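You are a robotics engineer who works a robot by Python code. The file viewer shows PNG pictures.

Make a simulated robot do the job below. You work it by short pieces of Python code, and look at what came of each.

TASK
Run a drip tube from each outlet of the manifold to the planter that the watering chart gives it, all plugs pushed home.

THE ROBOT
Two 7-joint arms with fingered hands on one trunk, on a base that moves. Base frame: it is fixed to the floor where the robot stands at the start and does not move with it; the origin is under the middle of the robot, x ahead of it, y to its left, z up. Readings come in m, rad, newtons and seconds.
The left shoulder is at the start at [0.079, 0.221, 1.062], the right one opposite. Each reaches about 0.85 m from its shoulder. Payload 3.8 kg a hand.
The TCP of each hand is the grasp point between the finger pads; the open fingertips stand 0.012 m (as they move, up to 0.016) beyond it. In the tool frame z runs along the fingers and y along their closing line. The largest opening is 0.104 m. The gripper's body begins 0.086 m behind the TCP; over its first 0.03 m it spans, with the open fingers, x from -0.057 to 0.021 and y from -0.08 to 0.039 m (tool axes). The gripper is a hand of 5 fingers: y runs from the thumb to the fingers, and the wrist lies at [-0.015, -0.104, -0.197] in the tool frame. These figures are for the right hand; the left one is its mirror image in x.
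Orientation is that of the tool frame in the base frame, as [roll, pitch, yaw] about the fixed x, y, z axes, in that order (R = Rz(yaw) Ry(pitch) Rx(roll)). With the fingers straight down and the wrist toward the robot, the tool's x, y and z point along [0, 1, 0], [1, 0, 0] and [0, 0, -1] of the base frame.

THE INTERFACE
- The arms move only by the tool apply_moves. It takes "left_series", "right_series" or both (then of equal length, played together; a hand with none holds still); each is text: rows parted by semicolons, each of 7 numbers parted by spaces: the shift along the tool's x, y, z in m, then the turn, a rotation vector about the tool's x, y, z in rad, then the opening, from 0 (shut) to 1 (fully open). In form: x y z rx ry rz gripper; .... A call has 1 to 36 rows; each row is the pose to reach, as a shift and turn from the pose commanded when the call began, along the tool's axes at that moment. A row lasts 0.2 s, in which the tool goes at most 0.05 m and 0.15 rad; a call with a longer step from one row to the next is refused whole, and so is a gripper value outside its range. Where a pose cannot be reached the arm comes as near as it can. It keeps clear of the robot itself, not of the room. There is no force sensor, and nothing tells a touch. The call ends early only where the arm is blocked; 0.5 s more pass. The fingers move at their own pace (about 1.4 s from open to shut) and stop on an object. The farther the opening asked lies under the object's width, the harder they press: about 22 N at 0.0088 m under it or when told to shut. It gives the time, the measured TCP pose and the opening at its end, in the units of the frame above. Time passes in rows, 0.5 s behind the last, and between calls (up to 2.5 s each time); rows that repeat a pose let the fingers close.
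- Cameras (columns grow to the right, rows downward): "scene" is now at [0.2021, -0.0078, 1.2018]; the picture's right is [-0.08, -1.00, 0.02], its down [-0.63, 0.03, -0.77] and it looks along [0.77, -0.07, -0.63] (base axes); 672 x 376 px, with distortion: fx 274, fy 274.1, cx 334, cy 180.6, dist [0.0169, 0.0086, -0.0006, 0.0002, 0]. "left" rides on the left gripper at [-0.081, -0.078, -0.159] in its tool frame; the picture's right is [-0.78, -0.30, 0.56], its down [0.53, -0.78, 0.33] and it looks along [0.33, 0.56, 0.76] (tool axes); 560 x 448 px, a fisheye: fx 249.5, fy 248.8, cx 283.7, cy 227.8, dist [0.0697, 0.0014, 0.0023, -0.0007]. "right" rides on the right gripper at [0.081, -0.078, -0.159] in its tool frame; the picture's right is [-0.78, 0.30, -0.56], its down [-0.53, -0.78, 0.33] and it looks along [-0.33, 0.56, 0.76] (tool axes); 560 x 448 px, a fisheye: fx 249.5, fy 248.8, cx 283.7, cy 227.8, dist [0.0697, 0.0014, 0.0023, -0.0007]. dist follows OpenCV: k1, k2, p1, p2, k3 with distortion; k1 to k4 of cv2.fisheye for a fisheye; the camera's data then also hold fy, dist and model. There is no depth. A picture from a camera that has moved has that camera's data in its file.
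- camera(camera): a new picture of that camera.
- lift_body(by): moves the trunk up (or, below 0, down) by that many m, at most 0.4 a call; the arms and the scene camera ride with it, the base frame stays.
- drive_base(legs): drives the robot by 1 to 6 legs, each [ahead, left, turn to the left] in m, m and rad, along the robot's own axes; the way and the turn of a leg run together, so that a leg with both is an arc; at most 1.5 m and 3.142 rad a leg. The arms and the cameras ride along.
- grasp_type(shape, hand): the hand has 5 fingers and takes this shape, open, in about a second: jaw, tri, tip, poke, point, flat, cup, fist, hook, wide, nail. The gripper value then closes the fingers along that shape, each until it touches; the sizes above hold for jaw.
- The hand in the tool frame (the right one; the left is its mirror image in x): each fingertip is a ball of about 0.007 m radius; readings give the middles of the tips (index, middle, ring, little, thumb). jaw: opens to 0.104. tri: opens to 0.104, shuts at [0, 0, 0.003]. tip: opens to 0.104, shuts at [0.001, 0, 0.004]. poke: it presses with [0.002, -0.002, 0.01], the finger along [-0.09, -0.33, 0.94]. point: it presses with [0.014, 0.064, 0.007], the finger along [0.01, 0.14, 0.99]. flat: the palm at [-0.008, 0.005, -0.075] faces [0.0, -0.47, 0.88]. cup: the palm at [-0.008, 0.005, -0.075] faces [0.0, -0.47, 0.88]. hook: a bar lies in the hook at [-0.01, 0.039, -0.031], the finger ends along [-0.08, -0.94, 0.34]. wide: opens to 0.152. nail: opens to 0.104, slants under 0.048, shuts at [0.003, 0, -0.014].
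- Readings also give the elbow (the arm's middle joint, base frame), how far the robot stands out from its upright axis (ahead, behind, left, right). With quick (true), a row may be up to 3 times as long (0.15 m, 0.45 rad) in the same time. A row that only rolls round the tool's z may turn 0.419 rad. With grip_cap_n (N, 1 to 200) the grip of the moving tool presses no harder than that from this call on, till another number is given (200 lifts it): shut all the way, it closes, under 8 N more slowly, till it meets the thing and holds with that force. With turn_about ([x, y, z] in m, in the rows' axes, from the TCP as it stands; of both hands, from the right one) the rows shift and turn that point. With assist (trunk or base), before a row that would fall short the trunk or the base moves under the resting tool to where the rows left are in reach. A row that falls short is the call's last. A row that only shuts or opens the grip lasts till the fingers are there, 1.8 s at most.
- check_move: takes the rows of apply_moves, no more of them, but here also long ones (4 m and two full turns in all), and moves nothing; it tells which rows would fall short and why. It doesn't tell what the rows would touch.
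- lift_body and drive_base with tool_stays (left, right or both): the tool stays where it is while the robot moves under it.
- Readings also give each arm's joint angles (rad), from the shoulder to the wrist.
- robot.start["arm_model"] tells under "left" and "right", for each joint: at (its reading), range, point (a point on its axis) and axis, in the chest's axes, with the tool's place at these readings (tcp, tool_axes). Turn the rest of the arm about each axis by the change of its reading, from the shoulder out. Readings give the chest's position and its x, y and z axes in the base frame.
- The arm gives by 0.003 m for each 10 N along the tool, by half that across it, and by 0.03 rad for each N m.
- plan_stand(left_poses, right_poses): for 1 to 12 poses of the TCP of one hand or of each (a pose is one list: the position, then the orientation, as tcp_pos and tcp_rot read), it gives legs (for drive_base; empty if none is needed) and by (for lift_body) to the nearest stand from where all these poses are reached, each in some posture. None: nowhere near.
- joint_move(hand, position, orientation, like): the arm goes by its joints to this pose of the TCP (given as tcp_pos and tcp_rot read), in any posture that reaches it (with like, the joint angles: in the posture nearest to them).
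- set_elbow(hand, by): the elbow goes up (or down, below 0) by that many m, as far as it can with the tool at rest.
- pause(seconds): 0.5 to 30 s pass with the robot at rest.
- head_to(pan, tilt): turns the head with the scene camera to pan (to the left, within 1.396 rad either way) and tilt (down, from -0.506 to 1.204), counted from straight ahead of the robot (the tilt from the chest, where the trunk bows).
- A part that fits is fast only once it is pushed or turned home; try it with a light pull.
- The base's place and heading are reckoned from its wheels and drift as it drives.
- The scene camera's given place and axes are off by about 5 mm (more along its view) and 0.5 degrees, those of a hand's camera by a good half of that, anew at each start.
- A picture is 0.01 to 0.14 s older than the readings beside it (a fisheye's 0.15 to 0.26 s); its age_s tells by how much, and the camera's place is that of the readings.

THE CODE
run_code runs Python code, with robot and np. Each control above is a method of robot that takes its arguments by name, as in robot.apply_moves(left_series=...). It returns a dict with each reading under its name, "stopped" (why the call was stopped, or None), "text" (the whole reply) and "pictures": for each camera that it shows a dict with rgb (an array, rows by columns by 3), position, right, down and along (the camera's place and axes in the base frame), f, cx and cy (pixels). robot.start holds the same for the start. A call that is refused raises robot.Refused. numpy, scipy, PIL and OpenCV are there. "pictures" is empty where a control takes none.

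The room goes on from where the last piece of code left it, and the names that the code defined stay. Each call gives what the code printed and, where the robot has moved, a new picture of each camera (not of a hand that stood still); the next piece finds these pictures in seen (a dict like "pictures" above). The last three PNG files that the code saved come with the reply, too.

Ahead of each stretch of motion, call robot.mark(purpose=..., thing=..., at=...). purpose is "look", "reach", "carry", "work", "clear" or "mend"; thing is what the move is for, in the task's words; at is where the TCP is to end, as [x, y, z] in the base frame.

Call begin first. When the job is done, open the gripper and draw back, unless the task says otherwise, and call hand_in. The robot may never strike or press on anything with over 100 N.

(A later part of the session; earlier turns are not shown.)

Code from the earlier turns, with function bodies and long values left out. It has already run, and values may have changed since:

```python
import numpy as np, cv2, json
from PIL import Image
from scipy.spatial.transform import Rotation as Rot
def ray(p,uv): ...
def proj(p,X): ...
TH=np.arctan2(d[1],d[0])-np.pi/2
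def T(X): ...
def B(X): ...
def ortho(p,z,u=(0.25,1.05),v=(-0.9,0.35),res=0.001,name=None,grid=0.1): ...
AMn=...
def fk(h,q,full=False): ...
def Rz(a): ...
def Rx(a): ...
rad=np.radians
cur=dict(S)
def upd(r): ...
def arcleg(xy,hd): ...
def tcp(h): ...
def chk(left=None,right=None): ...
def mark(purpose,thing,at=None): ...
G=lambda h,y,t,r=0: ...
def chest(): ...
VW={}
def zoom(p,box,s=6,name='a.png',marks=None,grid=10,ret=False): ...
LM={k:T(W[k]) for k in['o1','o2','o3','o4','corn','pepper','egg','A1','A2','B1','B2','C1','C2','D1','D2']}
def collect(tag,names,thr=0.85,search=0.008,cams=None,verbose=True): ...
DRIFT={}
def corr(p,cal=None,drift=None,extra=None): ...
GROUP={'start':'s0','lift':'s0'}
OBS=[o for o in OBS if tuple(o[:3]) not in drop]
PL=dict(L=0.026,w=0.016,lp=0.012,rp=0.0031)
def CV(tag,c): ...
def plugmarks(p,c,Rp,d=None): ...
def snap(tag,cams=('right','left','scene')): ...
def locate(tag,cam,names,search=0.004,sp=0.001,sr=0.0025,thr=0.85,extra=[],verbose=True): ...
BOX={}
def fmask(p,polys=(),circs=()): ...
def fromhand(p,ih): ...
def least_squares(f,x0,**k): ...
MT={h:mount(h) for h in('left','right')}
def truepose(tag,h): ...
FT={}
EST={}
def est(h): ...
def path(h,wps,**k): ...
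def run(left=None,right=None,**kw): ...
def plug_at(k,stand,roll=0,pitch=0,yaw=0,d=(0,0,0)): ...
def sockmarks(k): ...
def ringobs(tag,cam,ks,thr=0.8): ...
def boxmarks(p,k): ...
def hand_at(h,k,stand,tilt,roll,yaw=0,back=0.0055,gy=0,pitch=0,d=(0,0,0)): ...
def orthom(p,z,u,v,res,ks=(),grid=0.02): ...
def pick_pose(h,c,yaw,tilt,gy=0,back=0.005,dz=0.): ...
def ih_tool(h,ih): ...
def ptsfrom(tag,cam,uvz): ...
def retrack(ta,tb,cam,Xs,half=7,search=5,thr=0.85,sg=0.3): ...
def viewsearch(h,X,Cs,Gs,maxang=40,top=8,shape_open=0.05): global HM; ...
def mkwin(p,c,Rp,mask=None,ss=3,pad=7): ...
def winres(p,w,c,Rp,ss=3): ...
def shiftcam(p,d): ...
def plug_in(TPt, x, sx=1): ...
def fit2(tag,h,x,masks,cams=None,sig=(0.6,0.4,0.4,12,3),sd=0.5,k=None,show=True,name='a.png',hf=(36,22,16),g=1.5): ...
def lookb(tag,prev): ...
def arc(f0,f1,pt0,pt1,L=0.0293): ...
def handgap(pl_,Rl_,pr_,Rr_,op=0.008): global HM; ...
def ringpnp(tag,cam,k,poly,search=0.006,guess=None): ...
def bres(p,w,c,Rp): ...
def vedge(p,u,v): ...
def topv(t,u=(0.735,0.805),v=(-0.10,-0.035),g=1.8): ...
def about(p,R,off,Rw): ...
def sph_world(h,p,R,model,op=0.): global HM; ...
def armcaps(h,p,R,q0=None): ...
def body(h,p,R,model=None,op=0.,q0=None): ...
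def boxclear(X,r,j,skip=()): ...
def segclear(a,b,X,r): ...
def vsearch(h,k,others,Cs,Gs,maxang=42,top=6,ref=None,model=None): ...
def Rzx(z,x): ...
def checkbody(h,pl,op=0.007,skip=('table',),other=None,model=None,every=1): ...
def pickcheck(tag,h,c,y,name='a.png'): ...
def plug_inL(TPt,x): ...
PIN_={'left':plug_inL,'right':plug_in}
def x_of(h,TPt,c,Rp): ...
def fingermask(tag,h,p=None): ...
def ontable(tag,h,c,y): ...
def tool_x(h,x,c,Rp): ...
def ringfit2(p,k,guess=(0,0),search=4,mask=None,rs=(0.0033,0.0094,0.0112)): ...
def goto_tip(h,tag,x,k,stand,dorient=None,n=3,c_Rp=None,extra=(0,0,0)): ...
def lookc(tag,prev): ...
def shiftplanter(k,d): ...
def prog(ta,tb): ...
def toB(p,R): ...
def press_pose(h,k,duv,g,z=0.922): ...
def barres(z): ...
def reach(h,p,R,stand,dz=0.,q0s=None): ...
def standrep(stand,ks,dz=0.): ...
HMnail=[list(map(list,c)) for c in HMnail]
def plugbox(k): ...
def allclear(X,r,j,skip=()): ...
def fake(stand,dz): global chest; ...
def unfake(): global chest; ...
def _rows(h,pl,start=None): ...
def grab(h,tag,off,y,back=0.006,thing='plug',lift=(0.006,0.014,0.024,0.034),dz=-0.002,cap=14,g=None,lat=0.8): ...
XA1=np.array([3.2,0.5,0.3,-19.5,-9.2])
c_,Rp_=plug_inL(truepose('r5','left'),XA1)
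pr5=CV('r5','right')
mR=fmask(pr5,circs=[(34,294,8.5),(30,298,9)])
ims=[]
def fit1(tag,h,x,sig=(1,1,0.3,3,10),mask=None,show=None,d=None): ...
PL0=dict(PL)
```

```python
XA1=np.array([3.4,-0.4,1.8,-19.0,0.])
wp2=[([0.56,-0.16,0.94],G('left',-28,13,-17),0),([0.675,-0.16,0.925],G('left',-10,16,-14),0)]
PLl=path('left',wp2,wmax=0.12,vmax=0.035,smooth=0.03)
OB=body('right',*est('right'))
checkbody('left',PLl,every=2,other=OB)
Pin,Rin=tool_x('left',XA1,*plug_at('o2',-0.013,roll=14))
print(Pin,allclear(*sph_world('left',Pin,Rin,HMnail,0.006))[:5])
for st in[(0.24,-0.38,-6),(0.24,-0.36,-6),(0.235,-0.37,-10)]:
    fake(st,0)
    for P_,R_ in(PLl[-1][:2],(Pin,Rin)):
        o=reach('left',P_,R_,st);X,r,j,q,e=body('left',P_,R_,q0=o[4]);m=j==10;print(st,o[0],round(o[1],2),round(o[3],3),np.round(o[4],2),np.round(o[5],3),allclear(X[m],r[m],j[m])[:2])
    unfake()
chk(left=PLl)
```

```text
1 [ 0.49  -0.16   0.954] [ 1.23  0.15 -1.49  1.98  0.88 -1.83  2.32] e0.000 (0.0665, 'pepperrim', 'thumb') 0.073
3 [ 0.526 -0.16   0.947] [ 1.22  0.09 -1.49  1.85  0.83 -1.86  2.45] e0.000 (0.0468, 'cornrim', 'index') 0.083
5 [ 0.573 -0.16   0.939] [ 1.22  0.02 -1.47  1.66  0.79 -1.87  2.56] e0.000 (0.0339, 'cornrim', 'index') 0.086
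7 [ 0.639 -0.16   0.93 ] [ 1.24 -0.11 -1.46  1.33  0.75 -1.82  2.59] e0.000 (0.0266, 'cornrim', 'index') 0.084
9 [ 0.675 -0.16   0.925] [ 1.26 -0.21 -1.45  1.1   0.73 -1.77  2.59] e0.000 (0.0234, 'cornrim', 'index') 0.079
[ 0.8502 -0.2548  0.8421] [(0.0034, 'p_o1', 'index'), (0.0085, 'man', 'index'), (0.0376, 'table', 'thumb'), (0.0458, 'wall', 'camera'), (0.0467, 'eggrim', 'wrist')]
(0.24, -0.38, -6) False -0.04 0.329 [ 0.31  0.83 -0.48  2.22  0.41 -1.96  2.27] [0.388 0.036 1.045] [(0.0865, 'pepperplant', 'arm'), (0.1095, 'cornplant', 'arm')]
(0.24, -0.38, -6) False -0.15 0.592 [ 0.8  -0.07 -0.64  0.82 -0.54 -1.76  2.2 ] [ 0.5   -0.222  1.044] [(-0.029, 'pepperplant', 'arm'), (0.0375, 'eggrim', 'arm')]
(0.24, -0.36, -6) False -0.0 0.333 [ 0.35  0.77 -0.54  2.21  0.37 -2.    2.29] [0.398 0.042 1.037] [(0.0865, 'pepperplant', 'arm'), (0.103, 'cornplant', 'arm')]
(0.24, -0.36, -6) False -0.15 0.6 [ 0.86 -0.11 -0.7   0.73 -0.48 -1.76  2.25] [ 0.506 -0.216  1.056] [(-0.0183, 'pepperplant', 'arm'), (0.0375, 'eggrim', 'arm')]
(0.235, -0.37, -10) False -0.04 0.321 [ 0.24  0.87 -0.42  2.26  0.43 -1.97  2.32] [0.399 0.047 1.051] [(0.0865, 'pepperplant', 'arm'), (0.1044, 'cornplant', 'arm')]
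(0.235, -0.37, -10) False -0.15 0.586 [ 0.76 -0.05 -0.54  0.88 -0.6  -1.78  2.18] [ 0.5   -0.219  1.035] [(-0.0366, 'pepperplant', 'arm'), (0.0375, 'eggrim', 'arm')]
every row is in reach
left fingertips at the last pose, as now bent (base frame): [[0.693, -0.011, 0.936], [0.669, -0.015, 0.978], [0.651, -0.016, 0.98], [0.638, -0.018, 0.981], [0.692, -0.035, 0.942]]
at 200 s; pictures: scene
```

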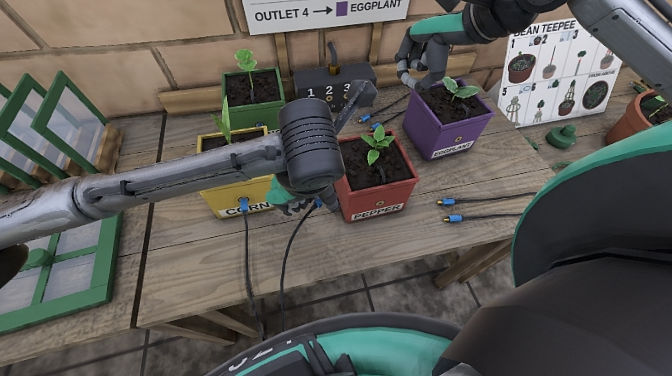

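```python
def swivel(h,p,R,stand=None,dz=0,zs=(1.0,1.05,1.1,1.15,1.2),q0=None,pr=True):
    if stand: fake(stand,dz)
    pc,Rc=chest();unfake();rng=AMn[h]['rng'];q=np.array(cur[h+'_joint angles'] if q0 is None else q0,float);out=[]
    for z in zs:
        def res(q):
            a=fk(h,q,True);el=Rc@a[2][3]+pc
            return np.r_[(Rc@a[0]+pc-p)*100,Rot.from_matrix(Rc@a[1]@R.T).as_rotvec()*20,(el[2]-z)*2]
        s=least_squares(res,np.clip(q,rng[:,0]+1e-3,rng[:,1]-1e-3),bounds=(rng[:,0],rng[:,1]));a=fk(h,s.x,True);el,wr=Rc@a[2][3]+pc,Rc@a[2][5]+pc
        X=np.linspace(el,wr,14);r=np.r_[[0.06]*3,[0.03]*10,0.045];out.append((s.x,el,wr))
        if pr: print(z,np.round(el,3),np.round(s.x,2),'e %.4f'%(np.abs(s.fun[:6]).max()/100),allclear(X,r,[10]*14)[:2])
    return out
for st in[(0.24,-0.38,-6),(0.24,-0.36,-10)]:
    print(st);swivel('left',Pin,Rin,st,zs=(1.06,1.1,1.14,1.18));
    swivel('left',*PLl[-1][:2],st,zs=(1.1,1.2))
print(T(cur['left_elbow']))
```

```text
(0.24, -0.38, -6)
1.06 [ 0.534 -0.152  1.077] [ 1.    0.21 -1.28  1.04  0.17 -1.84  2.48] e 0.0096 [(0.0099, 'pepperplant', 'arm'), (0.0526, 'eggplant', 'arm')]
1.1 [ 0.555 -0.148  1.115] [ 1.19  0.24 -1.61  1.04  0.51 -1.79  2.64] e 0.0096 [(0.0332, 'pepperplant', 'arm'), (0.0526, 'eggplant', 'arm')]
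1.14 [ 0.57  -0.158  1.153] [ 1.36  0.2  -1.93  1.04  0.82 -1.69  2.76] e 0.0096 [(0.0522, 'pepperplant', 'arm'), (0.0526, 'eggplant', 'arm')]
1.18 [ 0.579 -0.182  1.192] [ 1.52  0.11 -2.26  1.04  1.14 -1.55  2.86] e 0.0096 [(0.0526, 'eggplant', 'arm'), (0.0528, 'eggrim', 'arm')]
1.1 [0.412 0.067 1.1  ] [ 0.54  1.02 -0.76  2.22  0.61 -1.86  2.47] e 0.0000 [(0.0865, 'pepperplant', 'arm'), (0.108, 'cornplant', 'arm')]
1.2 [0.45  0.082 1.2  ] [ 1.35  1.18 -1.64  2.22  0.88 -1.62  2.73] e 0.0000 [(0.0865, 'pepperplant', 'arm'), (0.1247, 'cornplant', 'arm')]
(0.24, -0.36, -10)
1.06 [ 0.547 -0.147  1.073] [ 0.98  0.23 -1.23  1.04  0.15 -1.88  2.5 ] e 0.0072 [(0.0109, 'pepperplant', 'arm'), (0.0497, 'eggrim', 'arm')]
1.1 [ 0.569 -0.143  1.112] [ 1.17  0.26 -1.57  1.04  0.51 -1.83  2.66] e 0.0072 [(0.0357, 'pepperplant', 'arm'), (0.0497, 'eggrim', 'arm')]
1.14 [ 0.584 -0.153  1.15 ] [ 1.35  0.23 -1.9   1.04  0.83 -1.73  2.79] e 0.0072 [(0.0497, 'eggrim', 'arm'), (0.0503, 'eggplant', 'arm')]
1.18 [ 0.592 -0.176  1.189] [ 1.51  0.14 -2.24  1.04  1.15 -1.59  2.88] e 0.0072 [(0.0497, 'eggrim', 'arm'), (0.0503, 'eggplant', 'arm')]
1.1 [0.432 0.08  1.1  ] [ 0.47  1.05 -0.71  2.27  0.61 -1.89  2.54] e 0.0000 [(0.0865, 'pepperplant', 'arm'), (0.0992, 'cornplant', 'arm')]
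1.2 [0.473 0.093 1.2  ] [ 1.33  1.21 -1.63  2.27  0.88 -1.65  2.8 ] e 0.0000 [(0.0865, 'pepperplant', 'arm'), (0.1192, 'cornplant', 'arm')]
[0.4184 0.187  1.1256]
at 200 s; pictures: none, as the robot has not moved
```

```python
print(AMn['left']['rng'])
for q4 in np.arange(0,1.6,0.15):
    q=np.array([1.19,0.24,-1.61,q4,0.51,-1.79,2.64]);pts=fk('left',q,True)[2];print(round(q4,2),round(np.linalg.norm(pts[5]-pts[1]),4),end='; ')
o=reach('left',Pin,Rin,(0.24,-0.38,-6));print(o)
swivel('left',Pin,Rin,(0.24,-0.38,-6),zs=(1.06,1.1,1.14,1.18),q0=o[4]);
```

```text
[[-1.1519  2.9671]
 [-0.4014  2.5656]
 [-2.5656  2.5656]
 [ 0.0349  2.5133]
 [-2.8623  2.8623]
 [-2.0071  2.0071]
 [-3.002   3.002 ]]
0.0 0.62; 0.15 0.6227; 0.3 0.6219; 0.45 0.6176; 0.6 0.6099; 0.75 0.5987; 0.9 0.5842; 1.05 0.5664; 1.2 0.5455; 1.35 0.5215; 1.5 0.4946; (np.False_, -0.15, np.float64(2.0040927250070368e-16), np.float64(0.5919757973360152), array([ 0.8042, -0.0739, -0.6384,  0.8235, -0.5398, -1.7575,  2.2002]), array([ 0.4995, -0.2218,  1.0438]))
1.06 [ 0.518 -0.201  1.06 ] [ 0.91  0.03 -0.94  0.82 -0.2  -1.8   2.32] e 0.0000 [(-0.0136, 'pepperplant', 'arm'), (0.0375, 'eggrim', 'arm')]
1.1 [ 0.547 -0.185  1.1  ] [ 1.12  0.11 -1.45  0.82  0.35 -1.79  2.53] e 0.0000 [(0.0227, 'pepperplant', 'arm'), (0.0375, 'eggrim', 'arm')]
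1.14 [ 0.564 -0.191  1.14 ] [ 1.31  0.09 -1.89  0.82  0.8  -1.69  2.68] e 0.0000 [(0.0375, 'eggrim', 'arm'), (0.0416, 'egg', 'arm')]
1.18 [ 0.572 -0.217  1.18 ] [ 1.49 -0.02 -2.36  0.82  1.28 -1.53  2.77] e 0.0000 [(0.0375, 'eggrim', 'arm'), (0.0416, 'egg', 'arm')]
at 200 s; pictures: none, as the robot has not moved
```

```python
mark('carry','plug of the CORN tube, to outlet 2',PLl[-1][0])
run(left=PLl)
snap('r6');FT['r6']={x:np.array(cur[x+'_fingertips']) for x in('left','right')}
print(T(cur['left_elbow']),cur['robot x, y, heading'],cur['stands out'])
zoom(VW['r6']['scene'],(130,90,400,350),4,name='a.png',grid=0)
print(np.round(fit1('r6','left',XA1,sig=(1,1,0.05,6,10),show='b.png')[0],1))
```

```text
left t=203.0 p=[ 0.6756 -0.1592  0.9228] gap=0.0080 q=[1.328, -0.202, -1.546, 1.1, 0.843, -1.719, 2.632] err=[ 0.5681  0.8499 -2.2   ] rerr=[ 0.0022  0.0005 -0.0024]
  tips [-0.0025, 0.0105, -0.0131] [-0.0027, -0.0132, -0.0151]
[0.4365 0.0811 1.1563] [0.1822, -0.0688, 0.367] [0.512, 0.356, 0.332, 0.57]
[  3.1  -0.1   1.8 -21.8   0.9]
at 204 s; pictures: scene, left, a.png, b.png
```

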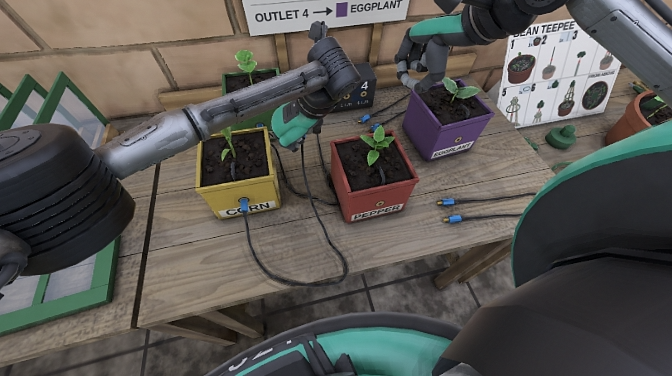

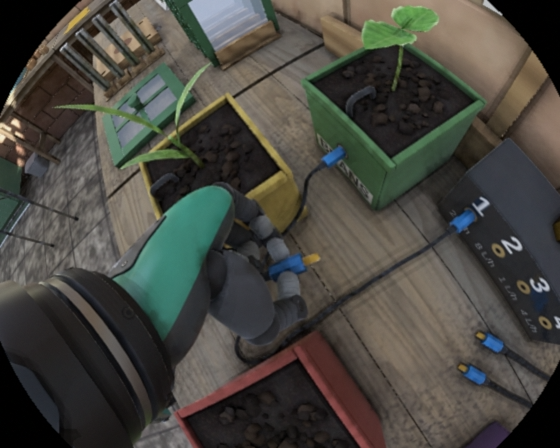

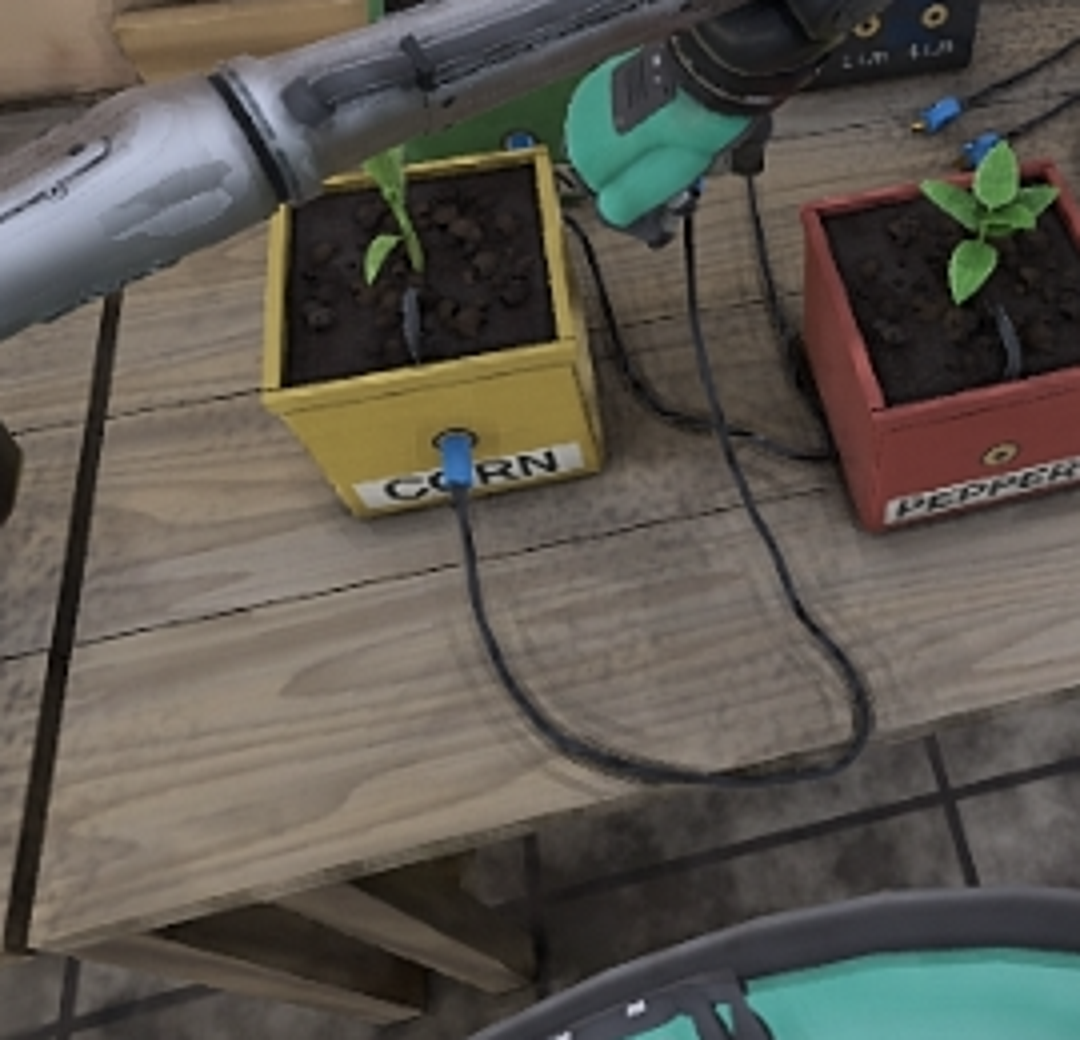

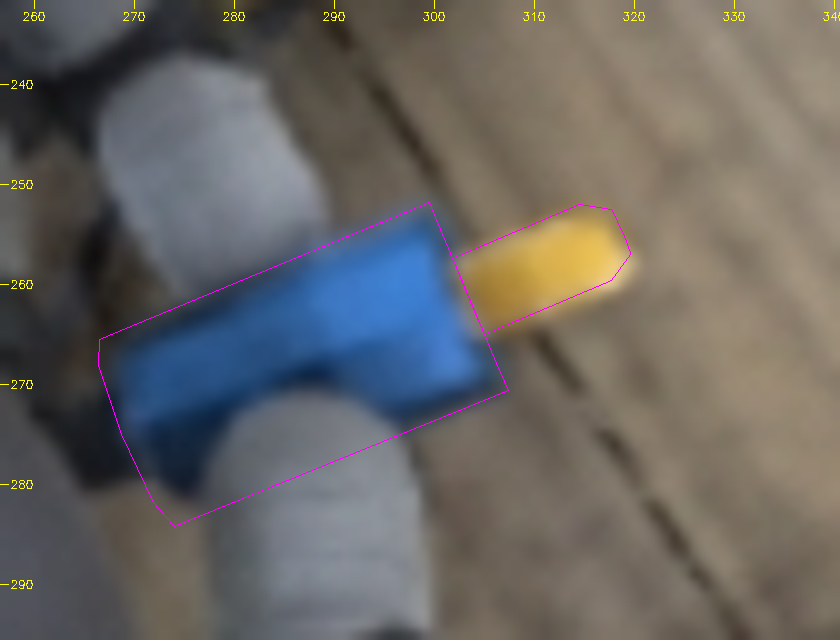

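```python
for c in('right','left'): locate('r6',c,['o2','o3','o4','C1','C2','D1']+(['D2'] if c=='left' else []),search=0.006)
c_,Rp_=plug_inL(truepose('r6','left'),XA1)
p=CV('r6','right');u=np.round(proj(p,B(c_))).astype(int);print(u,Rp_.T@(T(p['position'])-c_));hf=40
pp,R=truepose('r6','left');tt=pp+FT['r6']['left']@R.T
zoom(dict(p,rgb=np.clip(p['rgb']*1.5,0,255).astype(np.uint8)),(u[0]-hf,u[1]-hf,u[0]+hf,u[1]+hf),10,marks=plugmarks(p,c_,Rp_)+list(proj(p,B(tt))))
```

```text
r6 right  o2(0.6,-0.6|0.95) o3(0.8,-0.6|0.93) C1(0.9,-0.6) C2(0.9,-0.8) D1(0.5,-0.5)
 ex [-0.7278  0.1967 -0.2192  0.2388  2.2286 -0.663 ] res [0.  0.1 0.1 0.1 0.2]
r6 left  o2(1.0,1.6|0.97) o3(1.0,1.5|0.95) D1(1.4,0.2) D2(1.8,0.1)
 ex [-1.2073  2.0521  2.2686  1.928   1.7915 -1.9259] res [0.2 0.4 0.4 0.4]
[158 181] [-0.1284 -0.2302  0.2406]
at 204 s; pictures: a.png
```

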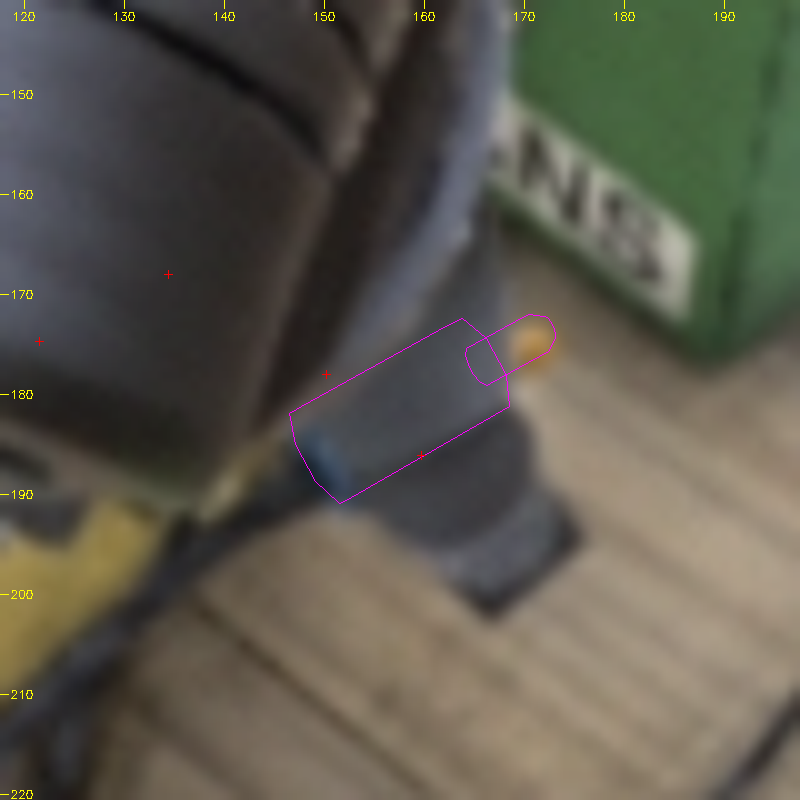

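```python
leg=arcleg(B([0.238,-0.375,0]),TH+rad(-6));print(leg)
pb=tcp('left')[0]
mark('carry','plug of the CORN tube, to outlet 2',pb)
r=upd(robot.drive_base(legs=[leg],tool_stays='left'));print(r['text'][:400])
x,y,h=cur['robot x, y, heading'];print(T([x,y,0]),np.degrees(h-TH),tcp('left')[0]-pb,T(cur['left_elbow']),np.round(cur['left_joint angles'],2),tcp('right')[0],cur['chest position'])
```

```text
[0.06356653023280134, -0.2753845270842299, -0.27681878774064417]
STOPPED stopped in leg 1: the robot was blocked (the scanner: something stands in the base's way); the commanded pose is now the measured one
t: 213.2
left_tcp_pos: [0.6966, -0.0231, 0.9241]
left_tcp_rot: [-2.883, 0.273, -3.05]
left_finger_gap: 0.0081
left_shape: nail
left_fingertips: [[-0.0033, 0.0101, -0.0132], [0.0083, -0.0021, -0.059], [0.025, -0.0041, -0.0668], [0.0372, -0.0055, -0.0693], [-0.0037, -0.0137, -0.0151]]
left_joint angles: [1.246, 1.038, -1.51, 2.169, 0.855, -1.702, 2.74]
left_elbow: [0.439, 0.1865, 1.1743]
right_tcp_p
[ 0.2406 -0.3457  0.    ] -4.807171327882392 [0.0034 0.0016 0.0013] [0.4668 0.0979 1.1743] [ 1.25  1.04 -1.51  2.17  0.86 -1.7   2.74] [ 0.6138 -0.6854  1.0591] [0.2871, -0.294, 1.2395]
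at 213 s; pictures: scene, right
```

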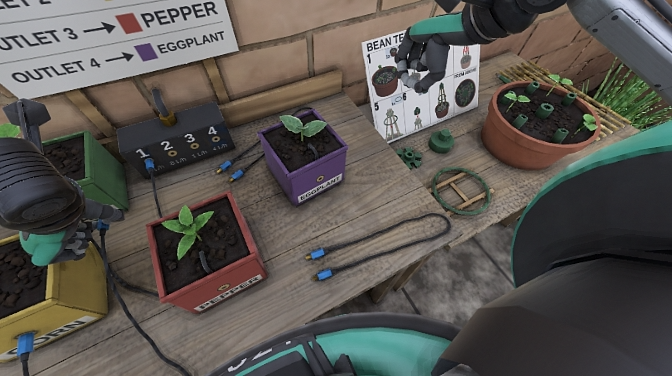

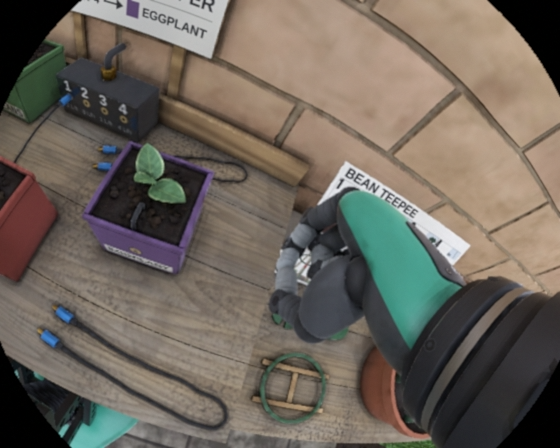

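```python
print(DRIFT,set(GROUP.values()),list(GROUP.items())[-3:])
EST.clear()
snap('s0');FT['s0']={x:np.array(cur[x+'_fingertips']) for x in('left','right')}
print(GROUP.get('s0'),GROUP.get('r6'))
for c in('scene','right','left'): collect('s0',['o2','o3','o4','pepper','egg','C1','C2','D1','D2'],cams=[c],search=0.014)
```

```text
{'s0': array([-0.0047,  0.0005,  0.0017])} {'s0'} [('start', 's0'), ('lift', 's0')]
None None
s0 scene  o2(-0.3,-0.4|0.97) o3(-0.3,-0.4|0.96) o4(-0.3,-0.4|0.96) egg(-0.6,0.1|0.91) C1(-1.3,0.0) C2(-1.6,0.2) D1(-0.2,-0.5) D2(-0.4,-0.4)
s0 right  o2(0.4,-0.4|0.93) o3(0.4,-0.4|0.97) o4(0.3,-0.3|0.97) egg(-0.2,-0.4|0.92) C1(-0.7,-1.8) C2(-0.9,-2.0) D1(-0.1,-0.4) D2(0.6,-0.5)
s0 left  o2(2.1,1.3|0.97) o3(2.0,1.2|0.95) D1(2.3,0.1) D2(2.5,-0.1)
at 216 s; pictures: none, as the robot has not moved
```

```python
def driftfit(tags,cams=('scene','right'),skip=()):
    os=[o for o in OBS if o[0] in tags and o[1] in cams and o[2] not in skip];keys=sorted({(o[0],o[1]) for o in os})
    def f(z):
        r=[]
        for o in os:
            i=keys.index((o[0],o[1]));pr=np.array([0.0007]*3+[0.0015]*3)*(1 if o[1]=='scene' else 1.8)
            p=corr(dict(VW[o[0]][o[1]],tag='_'),extra=z[3+6*i:9+6*i]*pr);pos=Rz(z[2]*1e-3)@p['position']+[z[0]*1e-3,z[1]*1e-3,0];Rr=Rz(z[2]*1e-3)
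            p=dict(p,position=pos,right=Rr@p['right'],down=Rr@p['down'],along=Rr@p['along']);r.append((proj(p,B(LM[o[2]]))-o[3])/(o[4]*0.3))
        return np.r_[np.ravel(r),z[3:]]
    s=least_squares(f,np.zeros(3+6*len(keys)),loss='soft_l1',f_scale=2);g=s.x[:3]*1e-3
    print('drift',s.x[:3],[(o[1][0]+':'+o[2],np.round(e*o[4]*0.3,1).tolist()) for o,e in zip(os,s.fun[:2*len(os)].reshape(-1,2))])
    for X in([0.85,-0.3,0],[0.5,-0.3,0]): print(X,np.round(T(Rz(g[2])@B(X)+[g[0],g[1],0])-X,4))
    return g
g=driftfit(['s0'])
p=corr(VW['s0']['scene']);ims=[]
for k in('pepper','egg','o3'):
    u=np.round(proj(p,B(LM[k]))).astype(int);ims.append(zoom(p,(u[0]-25,u[1]-25,u[0]+25,u[1]+25),12,marks=sockmarks(k)(p),ret=True))
Image.fromarray(np.hstack(ims)).save('a.png')
Pin,Rin=tool_x('left',XA1,*plug_at('o2',-0.013,roll=14));pc,Rc=chest();print(pc)
swivel('left',Pin,Rin,zs=(1.1,1.14,1.18),q0=[1.31,0.09,-1.89,0.82,0.8,-1.69,2.68]);
```

```text
drift [-2.6833 -5.5271  5.3945] [('s:o2', [0.0, -0.2]), ('s:o3', [0.0, -0.0]), ('s:o4', [0.0, 0.0]), ('s:egg', [-0.1, 0.0]), ('s:C1', [0.1, 0.0]), ('s:C2', [0.2, -0.1]), ('s:D1', [-0.2, 0.1]), ('s:D2', [-0.1, 0.1]), ('r:o2', [0.2, -0.0]), ('r:o3', [0.1, 0.0]), ('r:o4', [0.0, 0.0]), ('r:egg', [-0.4, -0.4]), ('r:C1', [0.1, 0.4]), ('r:C2', [0.2, 0.4]), ('r:D1', [0.3, -0.0]), ('r:D2', [-0.4, -0.0])]
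[0.85, -0.3, 0] [-0.0021 -0.0003  0.    ]
[0.5, -0.3, 0] [-0.0021 -0.0022  0.    ]
[ 0.2247 -0.344   1.2395]
1.1 [ 0.529 -0.205  1.1  ] [ 1.11 -0.1  -1.33  0.56  0.21 -1.73  2.46] e 0.0000 [(0.019, 'pepperplant', 'arm'), (0.0375, 'eggrim', 'arm')]
1.14 [ 0.545 -0.211  1.14 ] [ 1.33 -0.13 -2.05  0.56  0.97 -1.62  2.63] e 0.0000 [(0.0375, 'eggrim', 'arm'), (0.0416, 'egg', 'arm')]
1.18 [ 0.532 -0.266  1.175] [ 1.51 -0.43 -3.19  0.57  2.17 -1.31  2.63] e 0.0000 [(0.0375, 'eggrim', 'arm'), (0.0416, 'egg', 'arm')]
at 216 s; pictures: a.png
```

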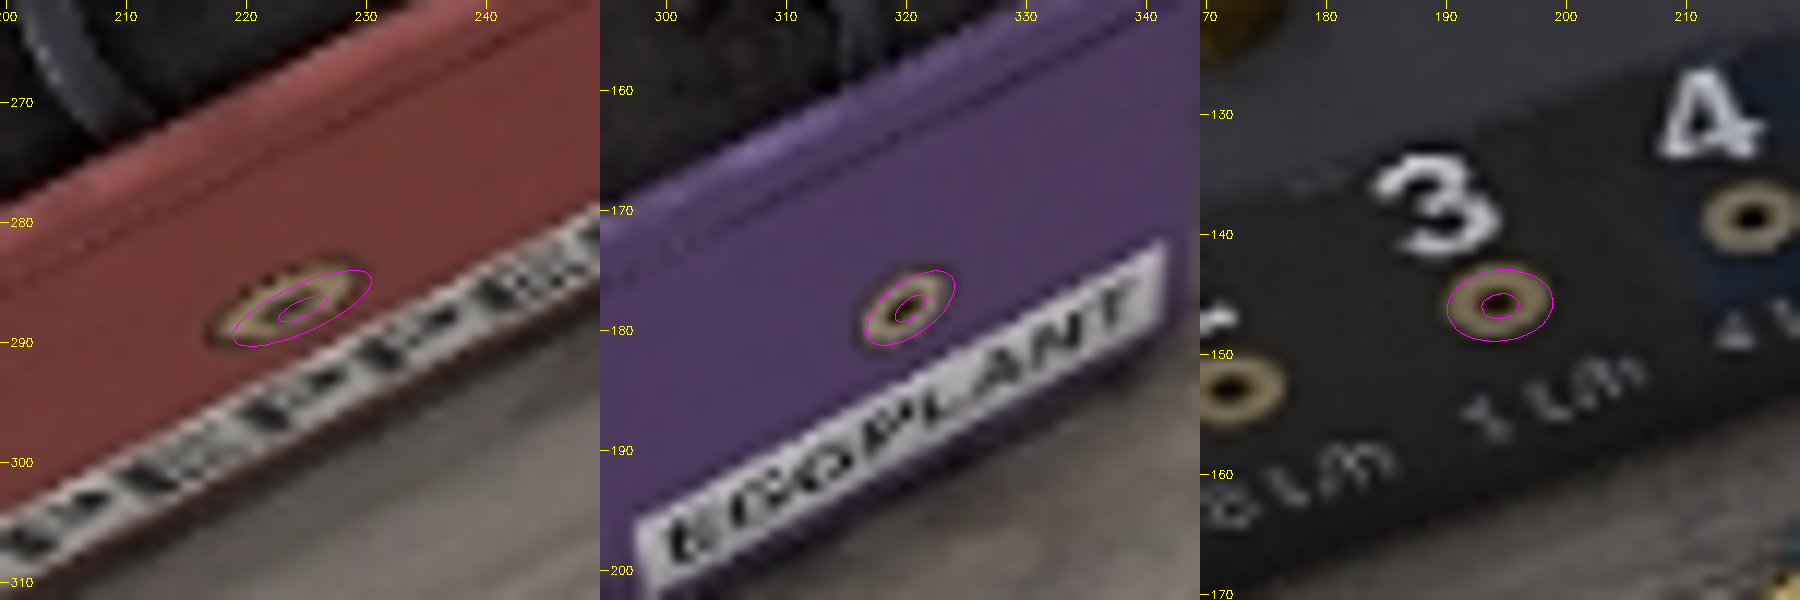

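```python
ODO=[g[2],np.array([g[0],g[1],0])]
def upd(r):
    Rr=Rz(ODO[0])
    for k,v in r.items():
        if k in('pictures','text'): continue
        if k.endswith(('_tcp_pos','_elbow')) or k=='chest position': v=(Rr@np.array(v)+ODO[1]).tolist()
        elif k.endswith('_tcp_rot'): v=[v[0],v[1],v[2]+ODO[0]]
        elif k=='chest axes': v=(np.array(v)@Rr.T).tolist()
        elif k=='robot x, y, heading': v=list((Rr@[v[0],v[1],0]+ODO[1])[:2])+[v[2]+ODO[0]]
        cur[k]=v
    if r.get('stopped'): print('STOPPED',r['stopped'])
    return r
def keep(tag,pics):
    d={};Rr=Rz(ODO[0])
    for c,p in pics.items():
        p=dict(p,tag=tag,cam=c,position=Rr@np.array(p['position'])+ODO[1],right=Rr@np.array(p['right']),down=Rr@np.array(p['down']),along=Rr@np.array(p['along']))
        if c!='scene': p['tcp']=tcp(c)
        d[c]=p
    VW[tag]=d;return d
snap('s1');FT['s1']={x:np.array(cur[x+'_fingertips']) for x in('left','right')}
collect('s1',['o2','o3','o4','pepper','egg','C1','C2'],search=0.006,thr=0.8)
a=ortho(corr(VW['r2']['scene']),0.0,(0.1,1.0),(-1.0,0.4),0.0015);b=ortho(corr(VW['r2']['left']),0.28,(-0.3,0.6),(-0.7,0.4),0.0015)
Image.fromarray(np.hstack([a,b])).save('a.png')
Image.fromarray(np.hstack([cv2.resize(VW['r2']['left']['rgb'][:340,280:],None,fx=2.5,fy=2.5,interpolation=cv2.INTER_CUBIC),cv2.resize(VW['r5']['left']['rgb'][278:448,160:400],(1200,850),interpolation=cv2.INTER_CUBIC)])).save('b.png')
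```

```text
s1 right  o2(-0.2,0.3|0.94) o3(-0.2,0.2|0.96) o4(-0.1,0.3|0.98) egg(0.4,0.5|0.92) C1(0.0,-0.5) C2(0.0,-0.5)
s1 left  o2(0.9,2.7|0.97) o3(0.9,2.6|0.95)
s1 scene  o2(0.0,0.3|0.97) o3(0.0,0.1|0.96) o4(0.0,0.1|0.97) egg(0.2,0.1|0.91) C1(-0.1,0.1) C2(-0.2,0.2)
at 218 s; pictures: a.png, b.png
```

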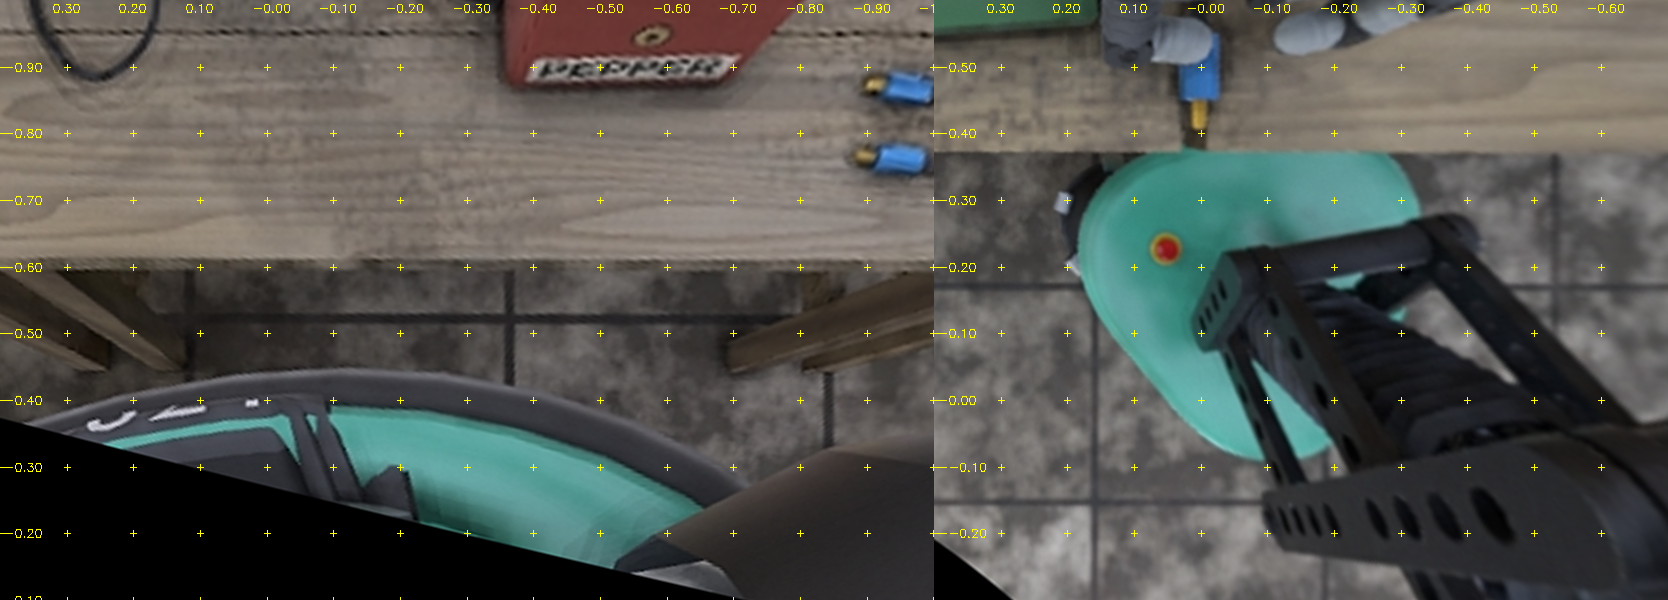

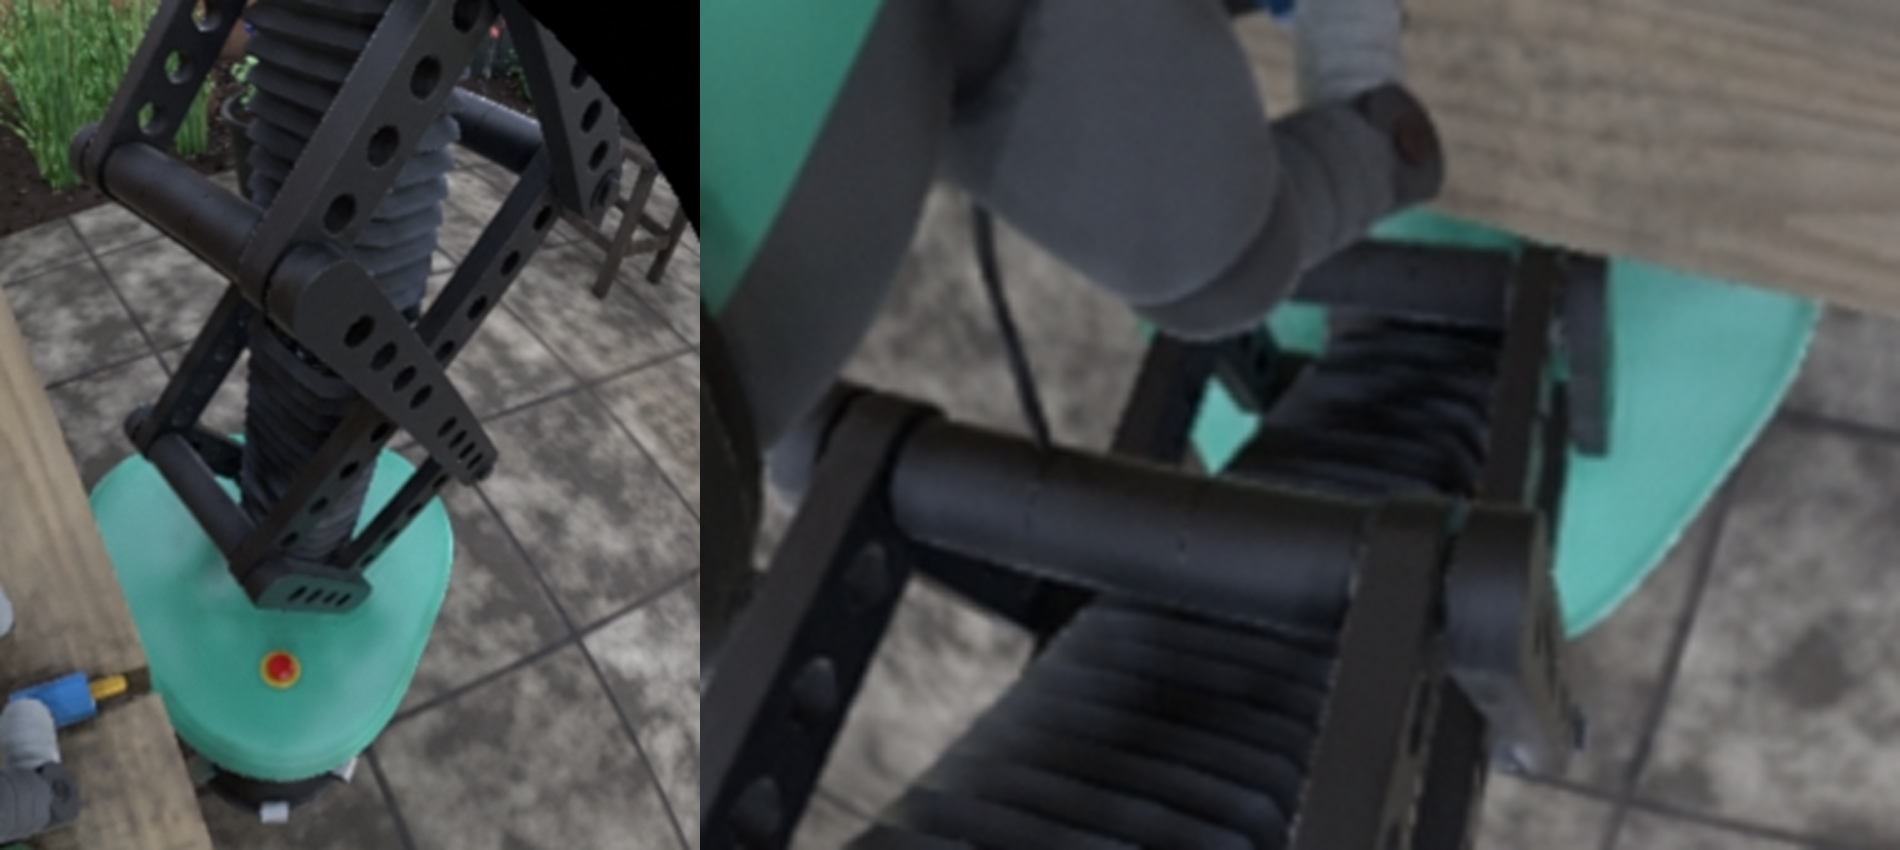

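```python
def plane(p,a,b):
    o,d1=ray(p,a);_,d2=ray(p,b);n=np.cross(d1,d2);return T(n/np.linalg.norm(n)),T(o)
n1,o1_=plane(corr(VW['r2']['left']),(330,68),(380,100));n2,o2_=plane(corr(VW['r5']['left']),(200,374),(292,391))
for v in(-0.0,-0.08,-0.16):
    X=np.linalg.solve(np.array([n1,n2,[0,1,0]]),[n1@o1_,n2@o2_,v]);print(X,Rz(-rad(9.86))@(X-[0.1655,-0.103,0]))
o,d=ray(corr(VW['r5']['left']),(245,373));o=T(o);d=T(d);X=np.linalg.solve(np.array([n1,n2,[0,1,0]]),[n1@o1_,n2@o2_,-0.1]);ax=np.cross(n1,n2);ax/=np.linalg.norm(ax);nn=np.cross(ax,d);print('radius',abs((X-o)@nn)/np.linalg.norm(nn))
for uv in((178,372),(328,390)):
    o,d=ray(corr(VW['r5']['left']),uv);o=T(o);d=T(d);Y=o+d*(X[2]-o[2])/d[2];print('end',Rz(-rad(9.86))@(Y-[0.1655,-0.103,0]))
for ro in(8,11,14):
    Pin,Rin=tool_x('left',XA1,*plug_at('o2',-0.013,roll=ro));pc,Rc=chest();o=reach('left',Pin,Rin,(0.2385,-0.349,-4.5));o2=reach('left',Pin,Rin,(0.2385,-0.349,-10));print(ro,o[3],o2[3],[allclear(*sph_world('left',Pin,Rin,HMnail,op))[0] for op in(0.0045,0.008)])
```

```text
[0.2404 0.     0.7684] [0.0914 0.0887 0.7684]
[ 0.2622 -0.08    0.7765] [0.0992 0.0061 0.7765]
[ 0.284  -0.16    0.7846] [ 0.1069 -0.0764  0.7846]
radius 0.01799481842595104
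end [0.0868 0.1494 0.7785]
end [ 0.1137 -0.1283  0.7785]
8 0.5993226580234671 0.580073322883806 [(0.0017, 'p_o1', 'index'), (-0.0008, 'p_o1', 'index')]
11 0.6053609949168337 0.5862396727665686 [(0.0028, 'p_o1', 'index'), (0.0007, 'p_o1', 'index')]
14 0.6115146782530309 0.5925256267654884 [(0.0042, 'p_o1', 'index'), (0.0024, 'p_o1', 'index')]
at 218 s; pictures: none, as the robot has not moved
```

```python
XA1=np.array([3.3,-0.3,1.8,-20.0,0.5])
locate('s1','left',['o2','o3'],search=0.006,sp=0.002,sr=0.004)
print(truepose('s1','left')[0]-tcp('left')[0])
EST.clear()
Ps,Rs=tool_x('left',XA1,*plug_at('o2',0.014,roll=10))
Pv,Rv=tool_x('left',XA1,*plug_at('o2',0.05,roll=6,d=(0,0.012,0.035)))
PLl=path('left',[(Pv,Rv,0),(Ps,Rs,0)],vmax=0.028,wmax=0.08,smooth=0.02)
BOX['t_o1']=(np.array([0.805,-0.2085,0.848]),np.array([0.03,0.003,0.008]),0.)
checkbody('left',PLl,op=0.005,other=body('right',*est('right')));chk(left=PLl+[tool_x('left',XA1,*plug_at('o2',-0.02,roll=10))+(0,)])
```

```text
s1 left  o2(0.9,2.7|0.97) o3(0.9,2.6|0.95)
 ex [ 0.3389  2.1975  0.0304  2.9834 -0.2185  0.0631] res [0.1 0.1]
[-0.0042 -0.0024  0.0003]
1 [ 0.684 -0.161  0.922] [ 1.25  1.   -1.51  2.14  0.85 -1.72  2.75] e0.000 (0.024, 'cornrim', 'index') 0.37
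2 [ 0.698 -0.173  0.916] [ 1.25  0.9  -1.53  2.06  0.82 -1.77  2.77] e0.000 (0.0323, 'pepperrim', 'thumb') 0.354
3 [ 0.716 -0.187  0.908] [ 1.26  0.78 -1.55  1.94  0.79 -1.82  2.8 ] e0.000 (0.0215, 'pepperplant', 'wrist') 0.336
4 [ 0.734 -0.202  0.9  ] [ 1.26  0.67 -1.58  1.82  0.76 -1.86  2.81] e0.000 (0.0254, 'pepperplant', 'wrist') 0.321
5 [ 0.752 -0.216  0.892] [ 1.27  0.55 -1.6   1.67  0.73 -1.88  2.82] e0.000 (0.0353, 'pepperrim', 'little') 0.309
6 [ 0.77  -0.231  0.884] [ 1.27  0.43 -1.62  1.52  0.71 -1.9   2.81] e0.000 (0.036, 't_o1', 'index') 0.297
7 [ 0.788 -0.243  0.874] [ 1.27  0.31 -1.65  1.34  0.69 -1.89  2.79] e0.000 (0.029, 't_o1', 'index') 0.278
8 [ 0.805 -0.25   0.859] [ 1.26  0.21 -1.67  1.16  0.66 -1.85  2.76] e0.000 (0.0176, 't_o1', 'index') 0.271
9 [ 0.819 -0.254  0.846] [ 1.24  0.13 -1.69  1.    0.65 -1.79  2.72] e0.000 (0.0093, 't_o1', 'index') 0.27
10 [ 0.824 -0.256  0.842] [ 1.24  0.1  -1.7   0.94  0.64 -1.78  2.7 ] e0.000 (0.0072, 'p_o1', 'index') 0.27
every row is in reach
left fingertips at the last pose, as now bent (base frame): [[0.887, -0.077, 0.857], [0.865, -0.1, 0.893], [0.847, -0.105, 0.894], [0.835, -0.11, 0.893], [0.89, -0.1, 0.854]]
at 221 s; pictures: scene
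```

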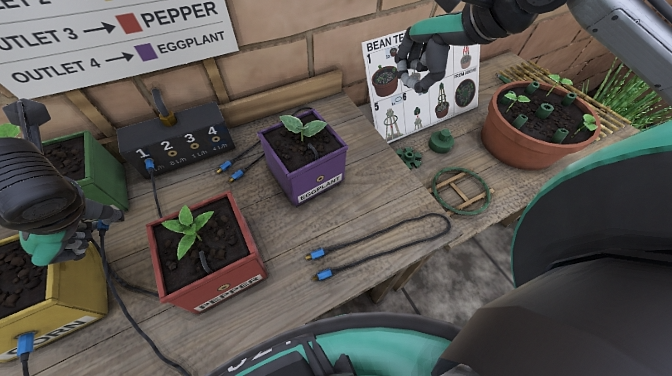

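```python
mark('carry','plug of the CORN tube, to outlet 2',Ps)
run(left=PLl)
print(T(cur['left_elbow']),cur['chest position'])
snap('s2');FT['s2']={x:np.array(cur[x+'_fingertips']) for x in('left','right')}
obs=ringobs('s2','left',['o2','o3','o4'])
p=corr(VW['s2']['left']);zoom(dict(p,rgb=np.clip(p['rgb']*1.6,0,255).astype(np.uint8)),(240,170,460,390),5,marks=sum([sockmarks(k)(p) for k in('o2','o3','o4')],[])+plugmarks(p,*plug_inL(fromhand(p,MT['left']),XA1)))
```

```text
left t=223.6 p=[ 0.8211 -0.2557  0.8417] gap=0.0075 q=[1.223, 0.103, -1.672, 0.953, 0.62, -1.785, 2.7] err=[-2.4236  0.0771 -0.0744] rerr=[-0.0046 -0.0007  0.0102]
  tips [-0.0044, 0.0104, -0.0132] [-0.0037, -0.0137, -0.0151]
[ 0.5493 -0.1479  1.1182] [0.28649899465101963, -0.29807142462054315, 1.2395]
o2 [-0.9  2. ] 0.62; o3 [-1.   2.7] 0.86; o4 [-1.9  0.8] 0.86;
at 225 s; pictures: scene, left, a.png
```

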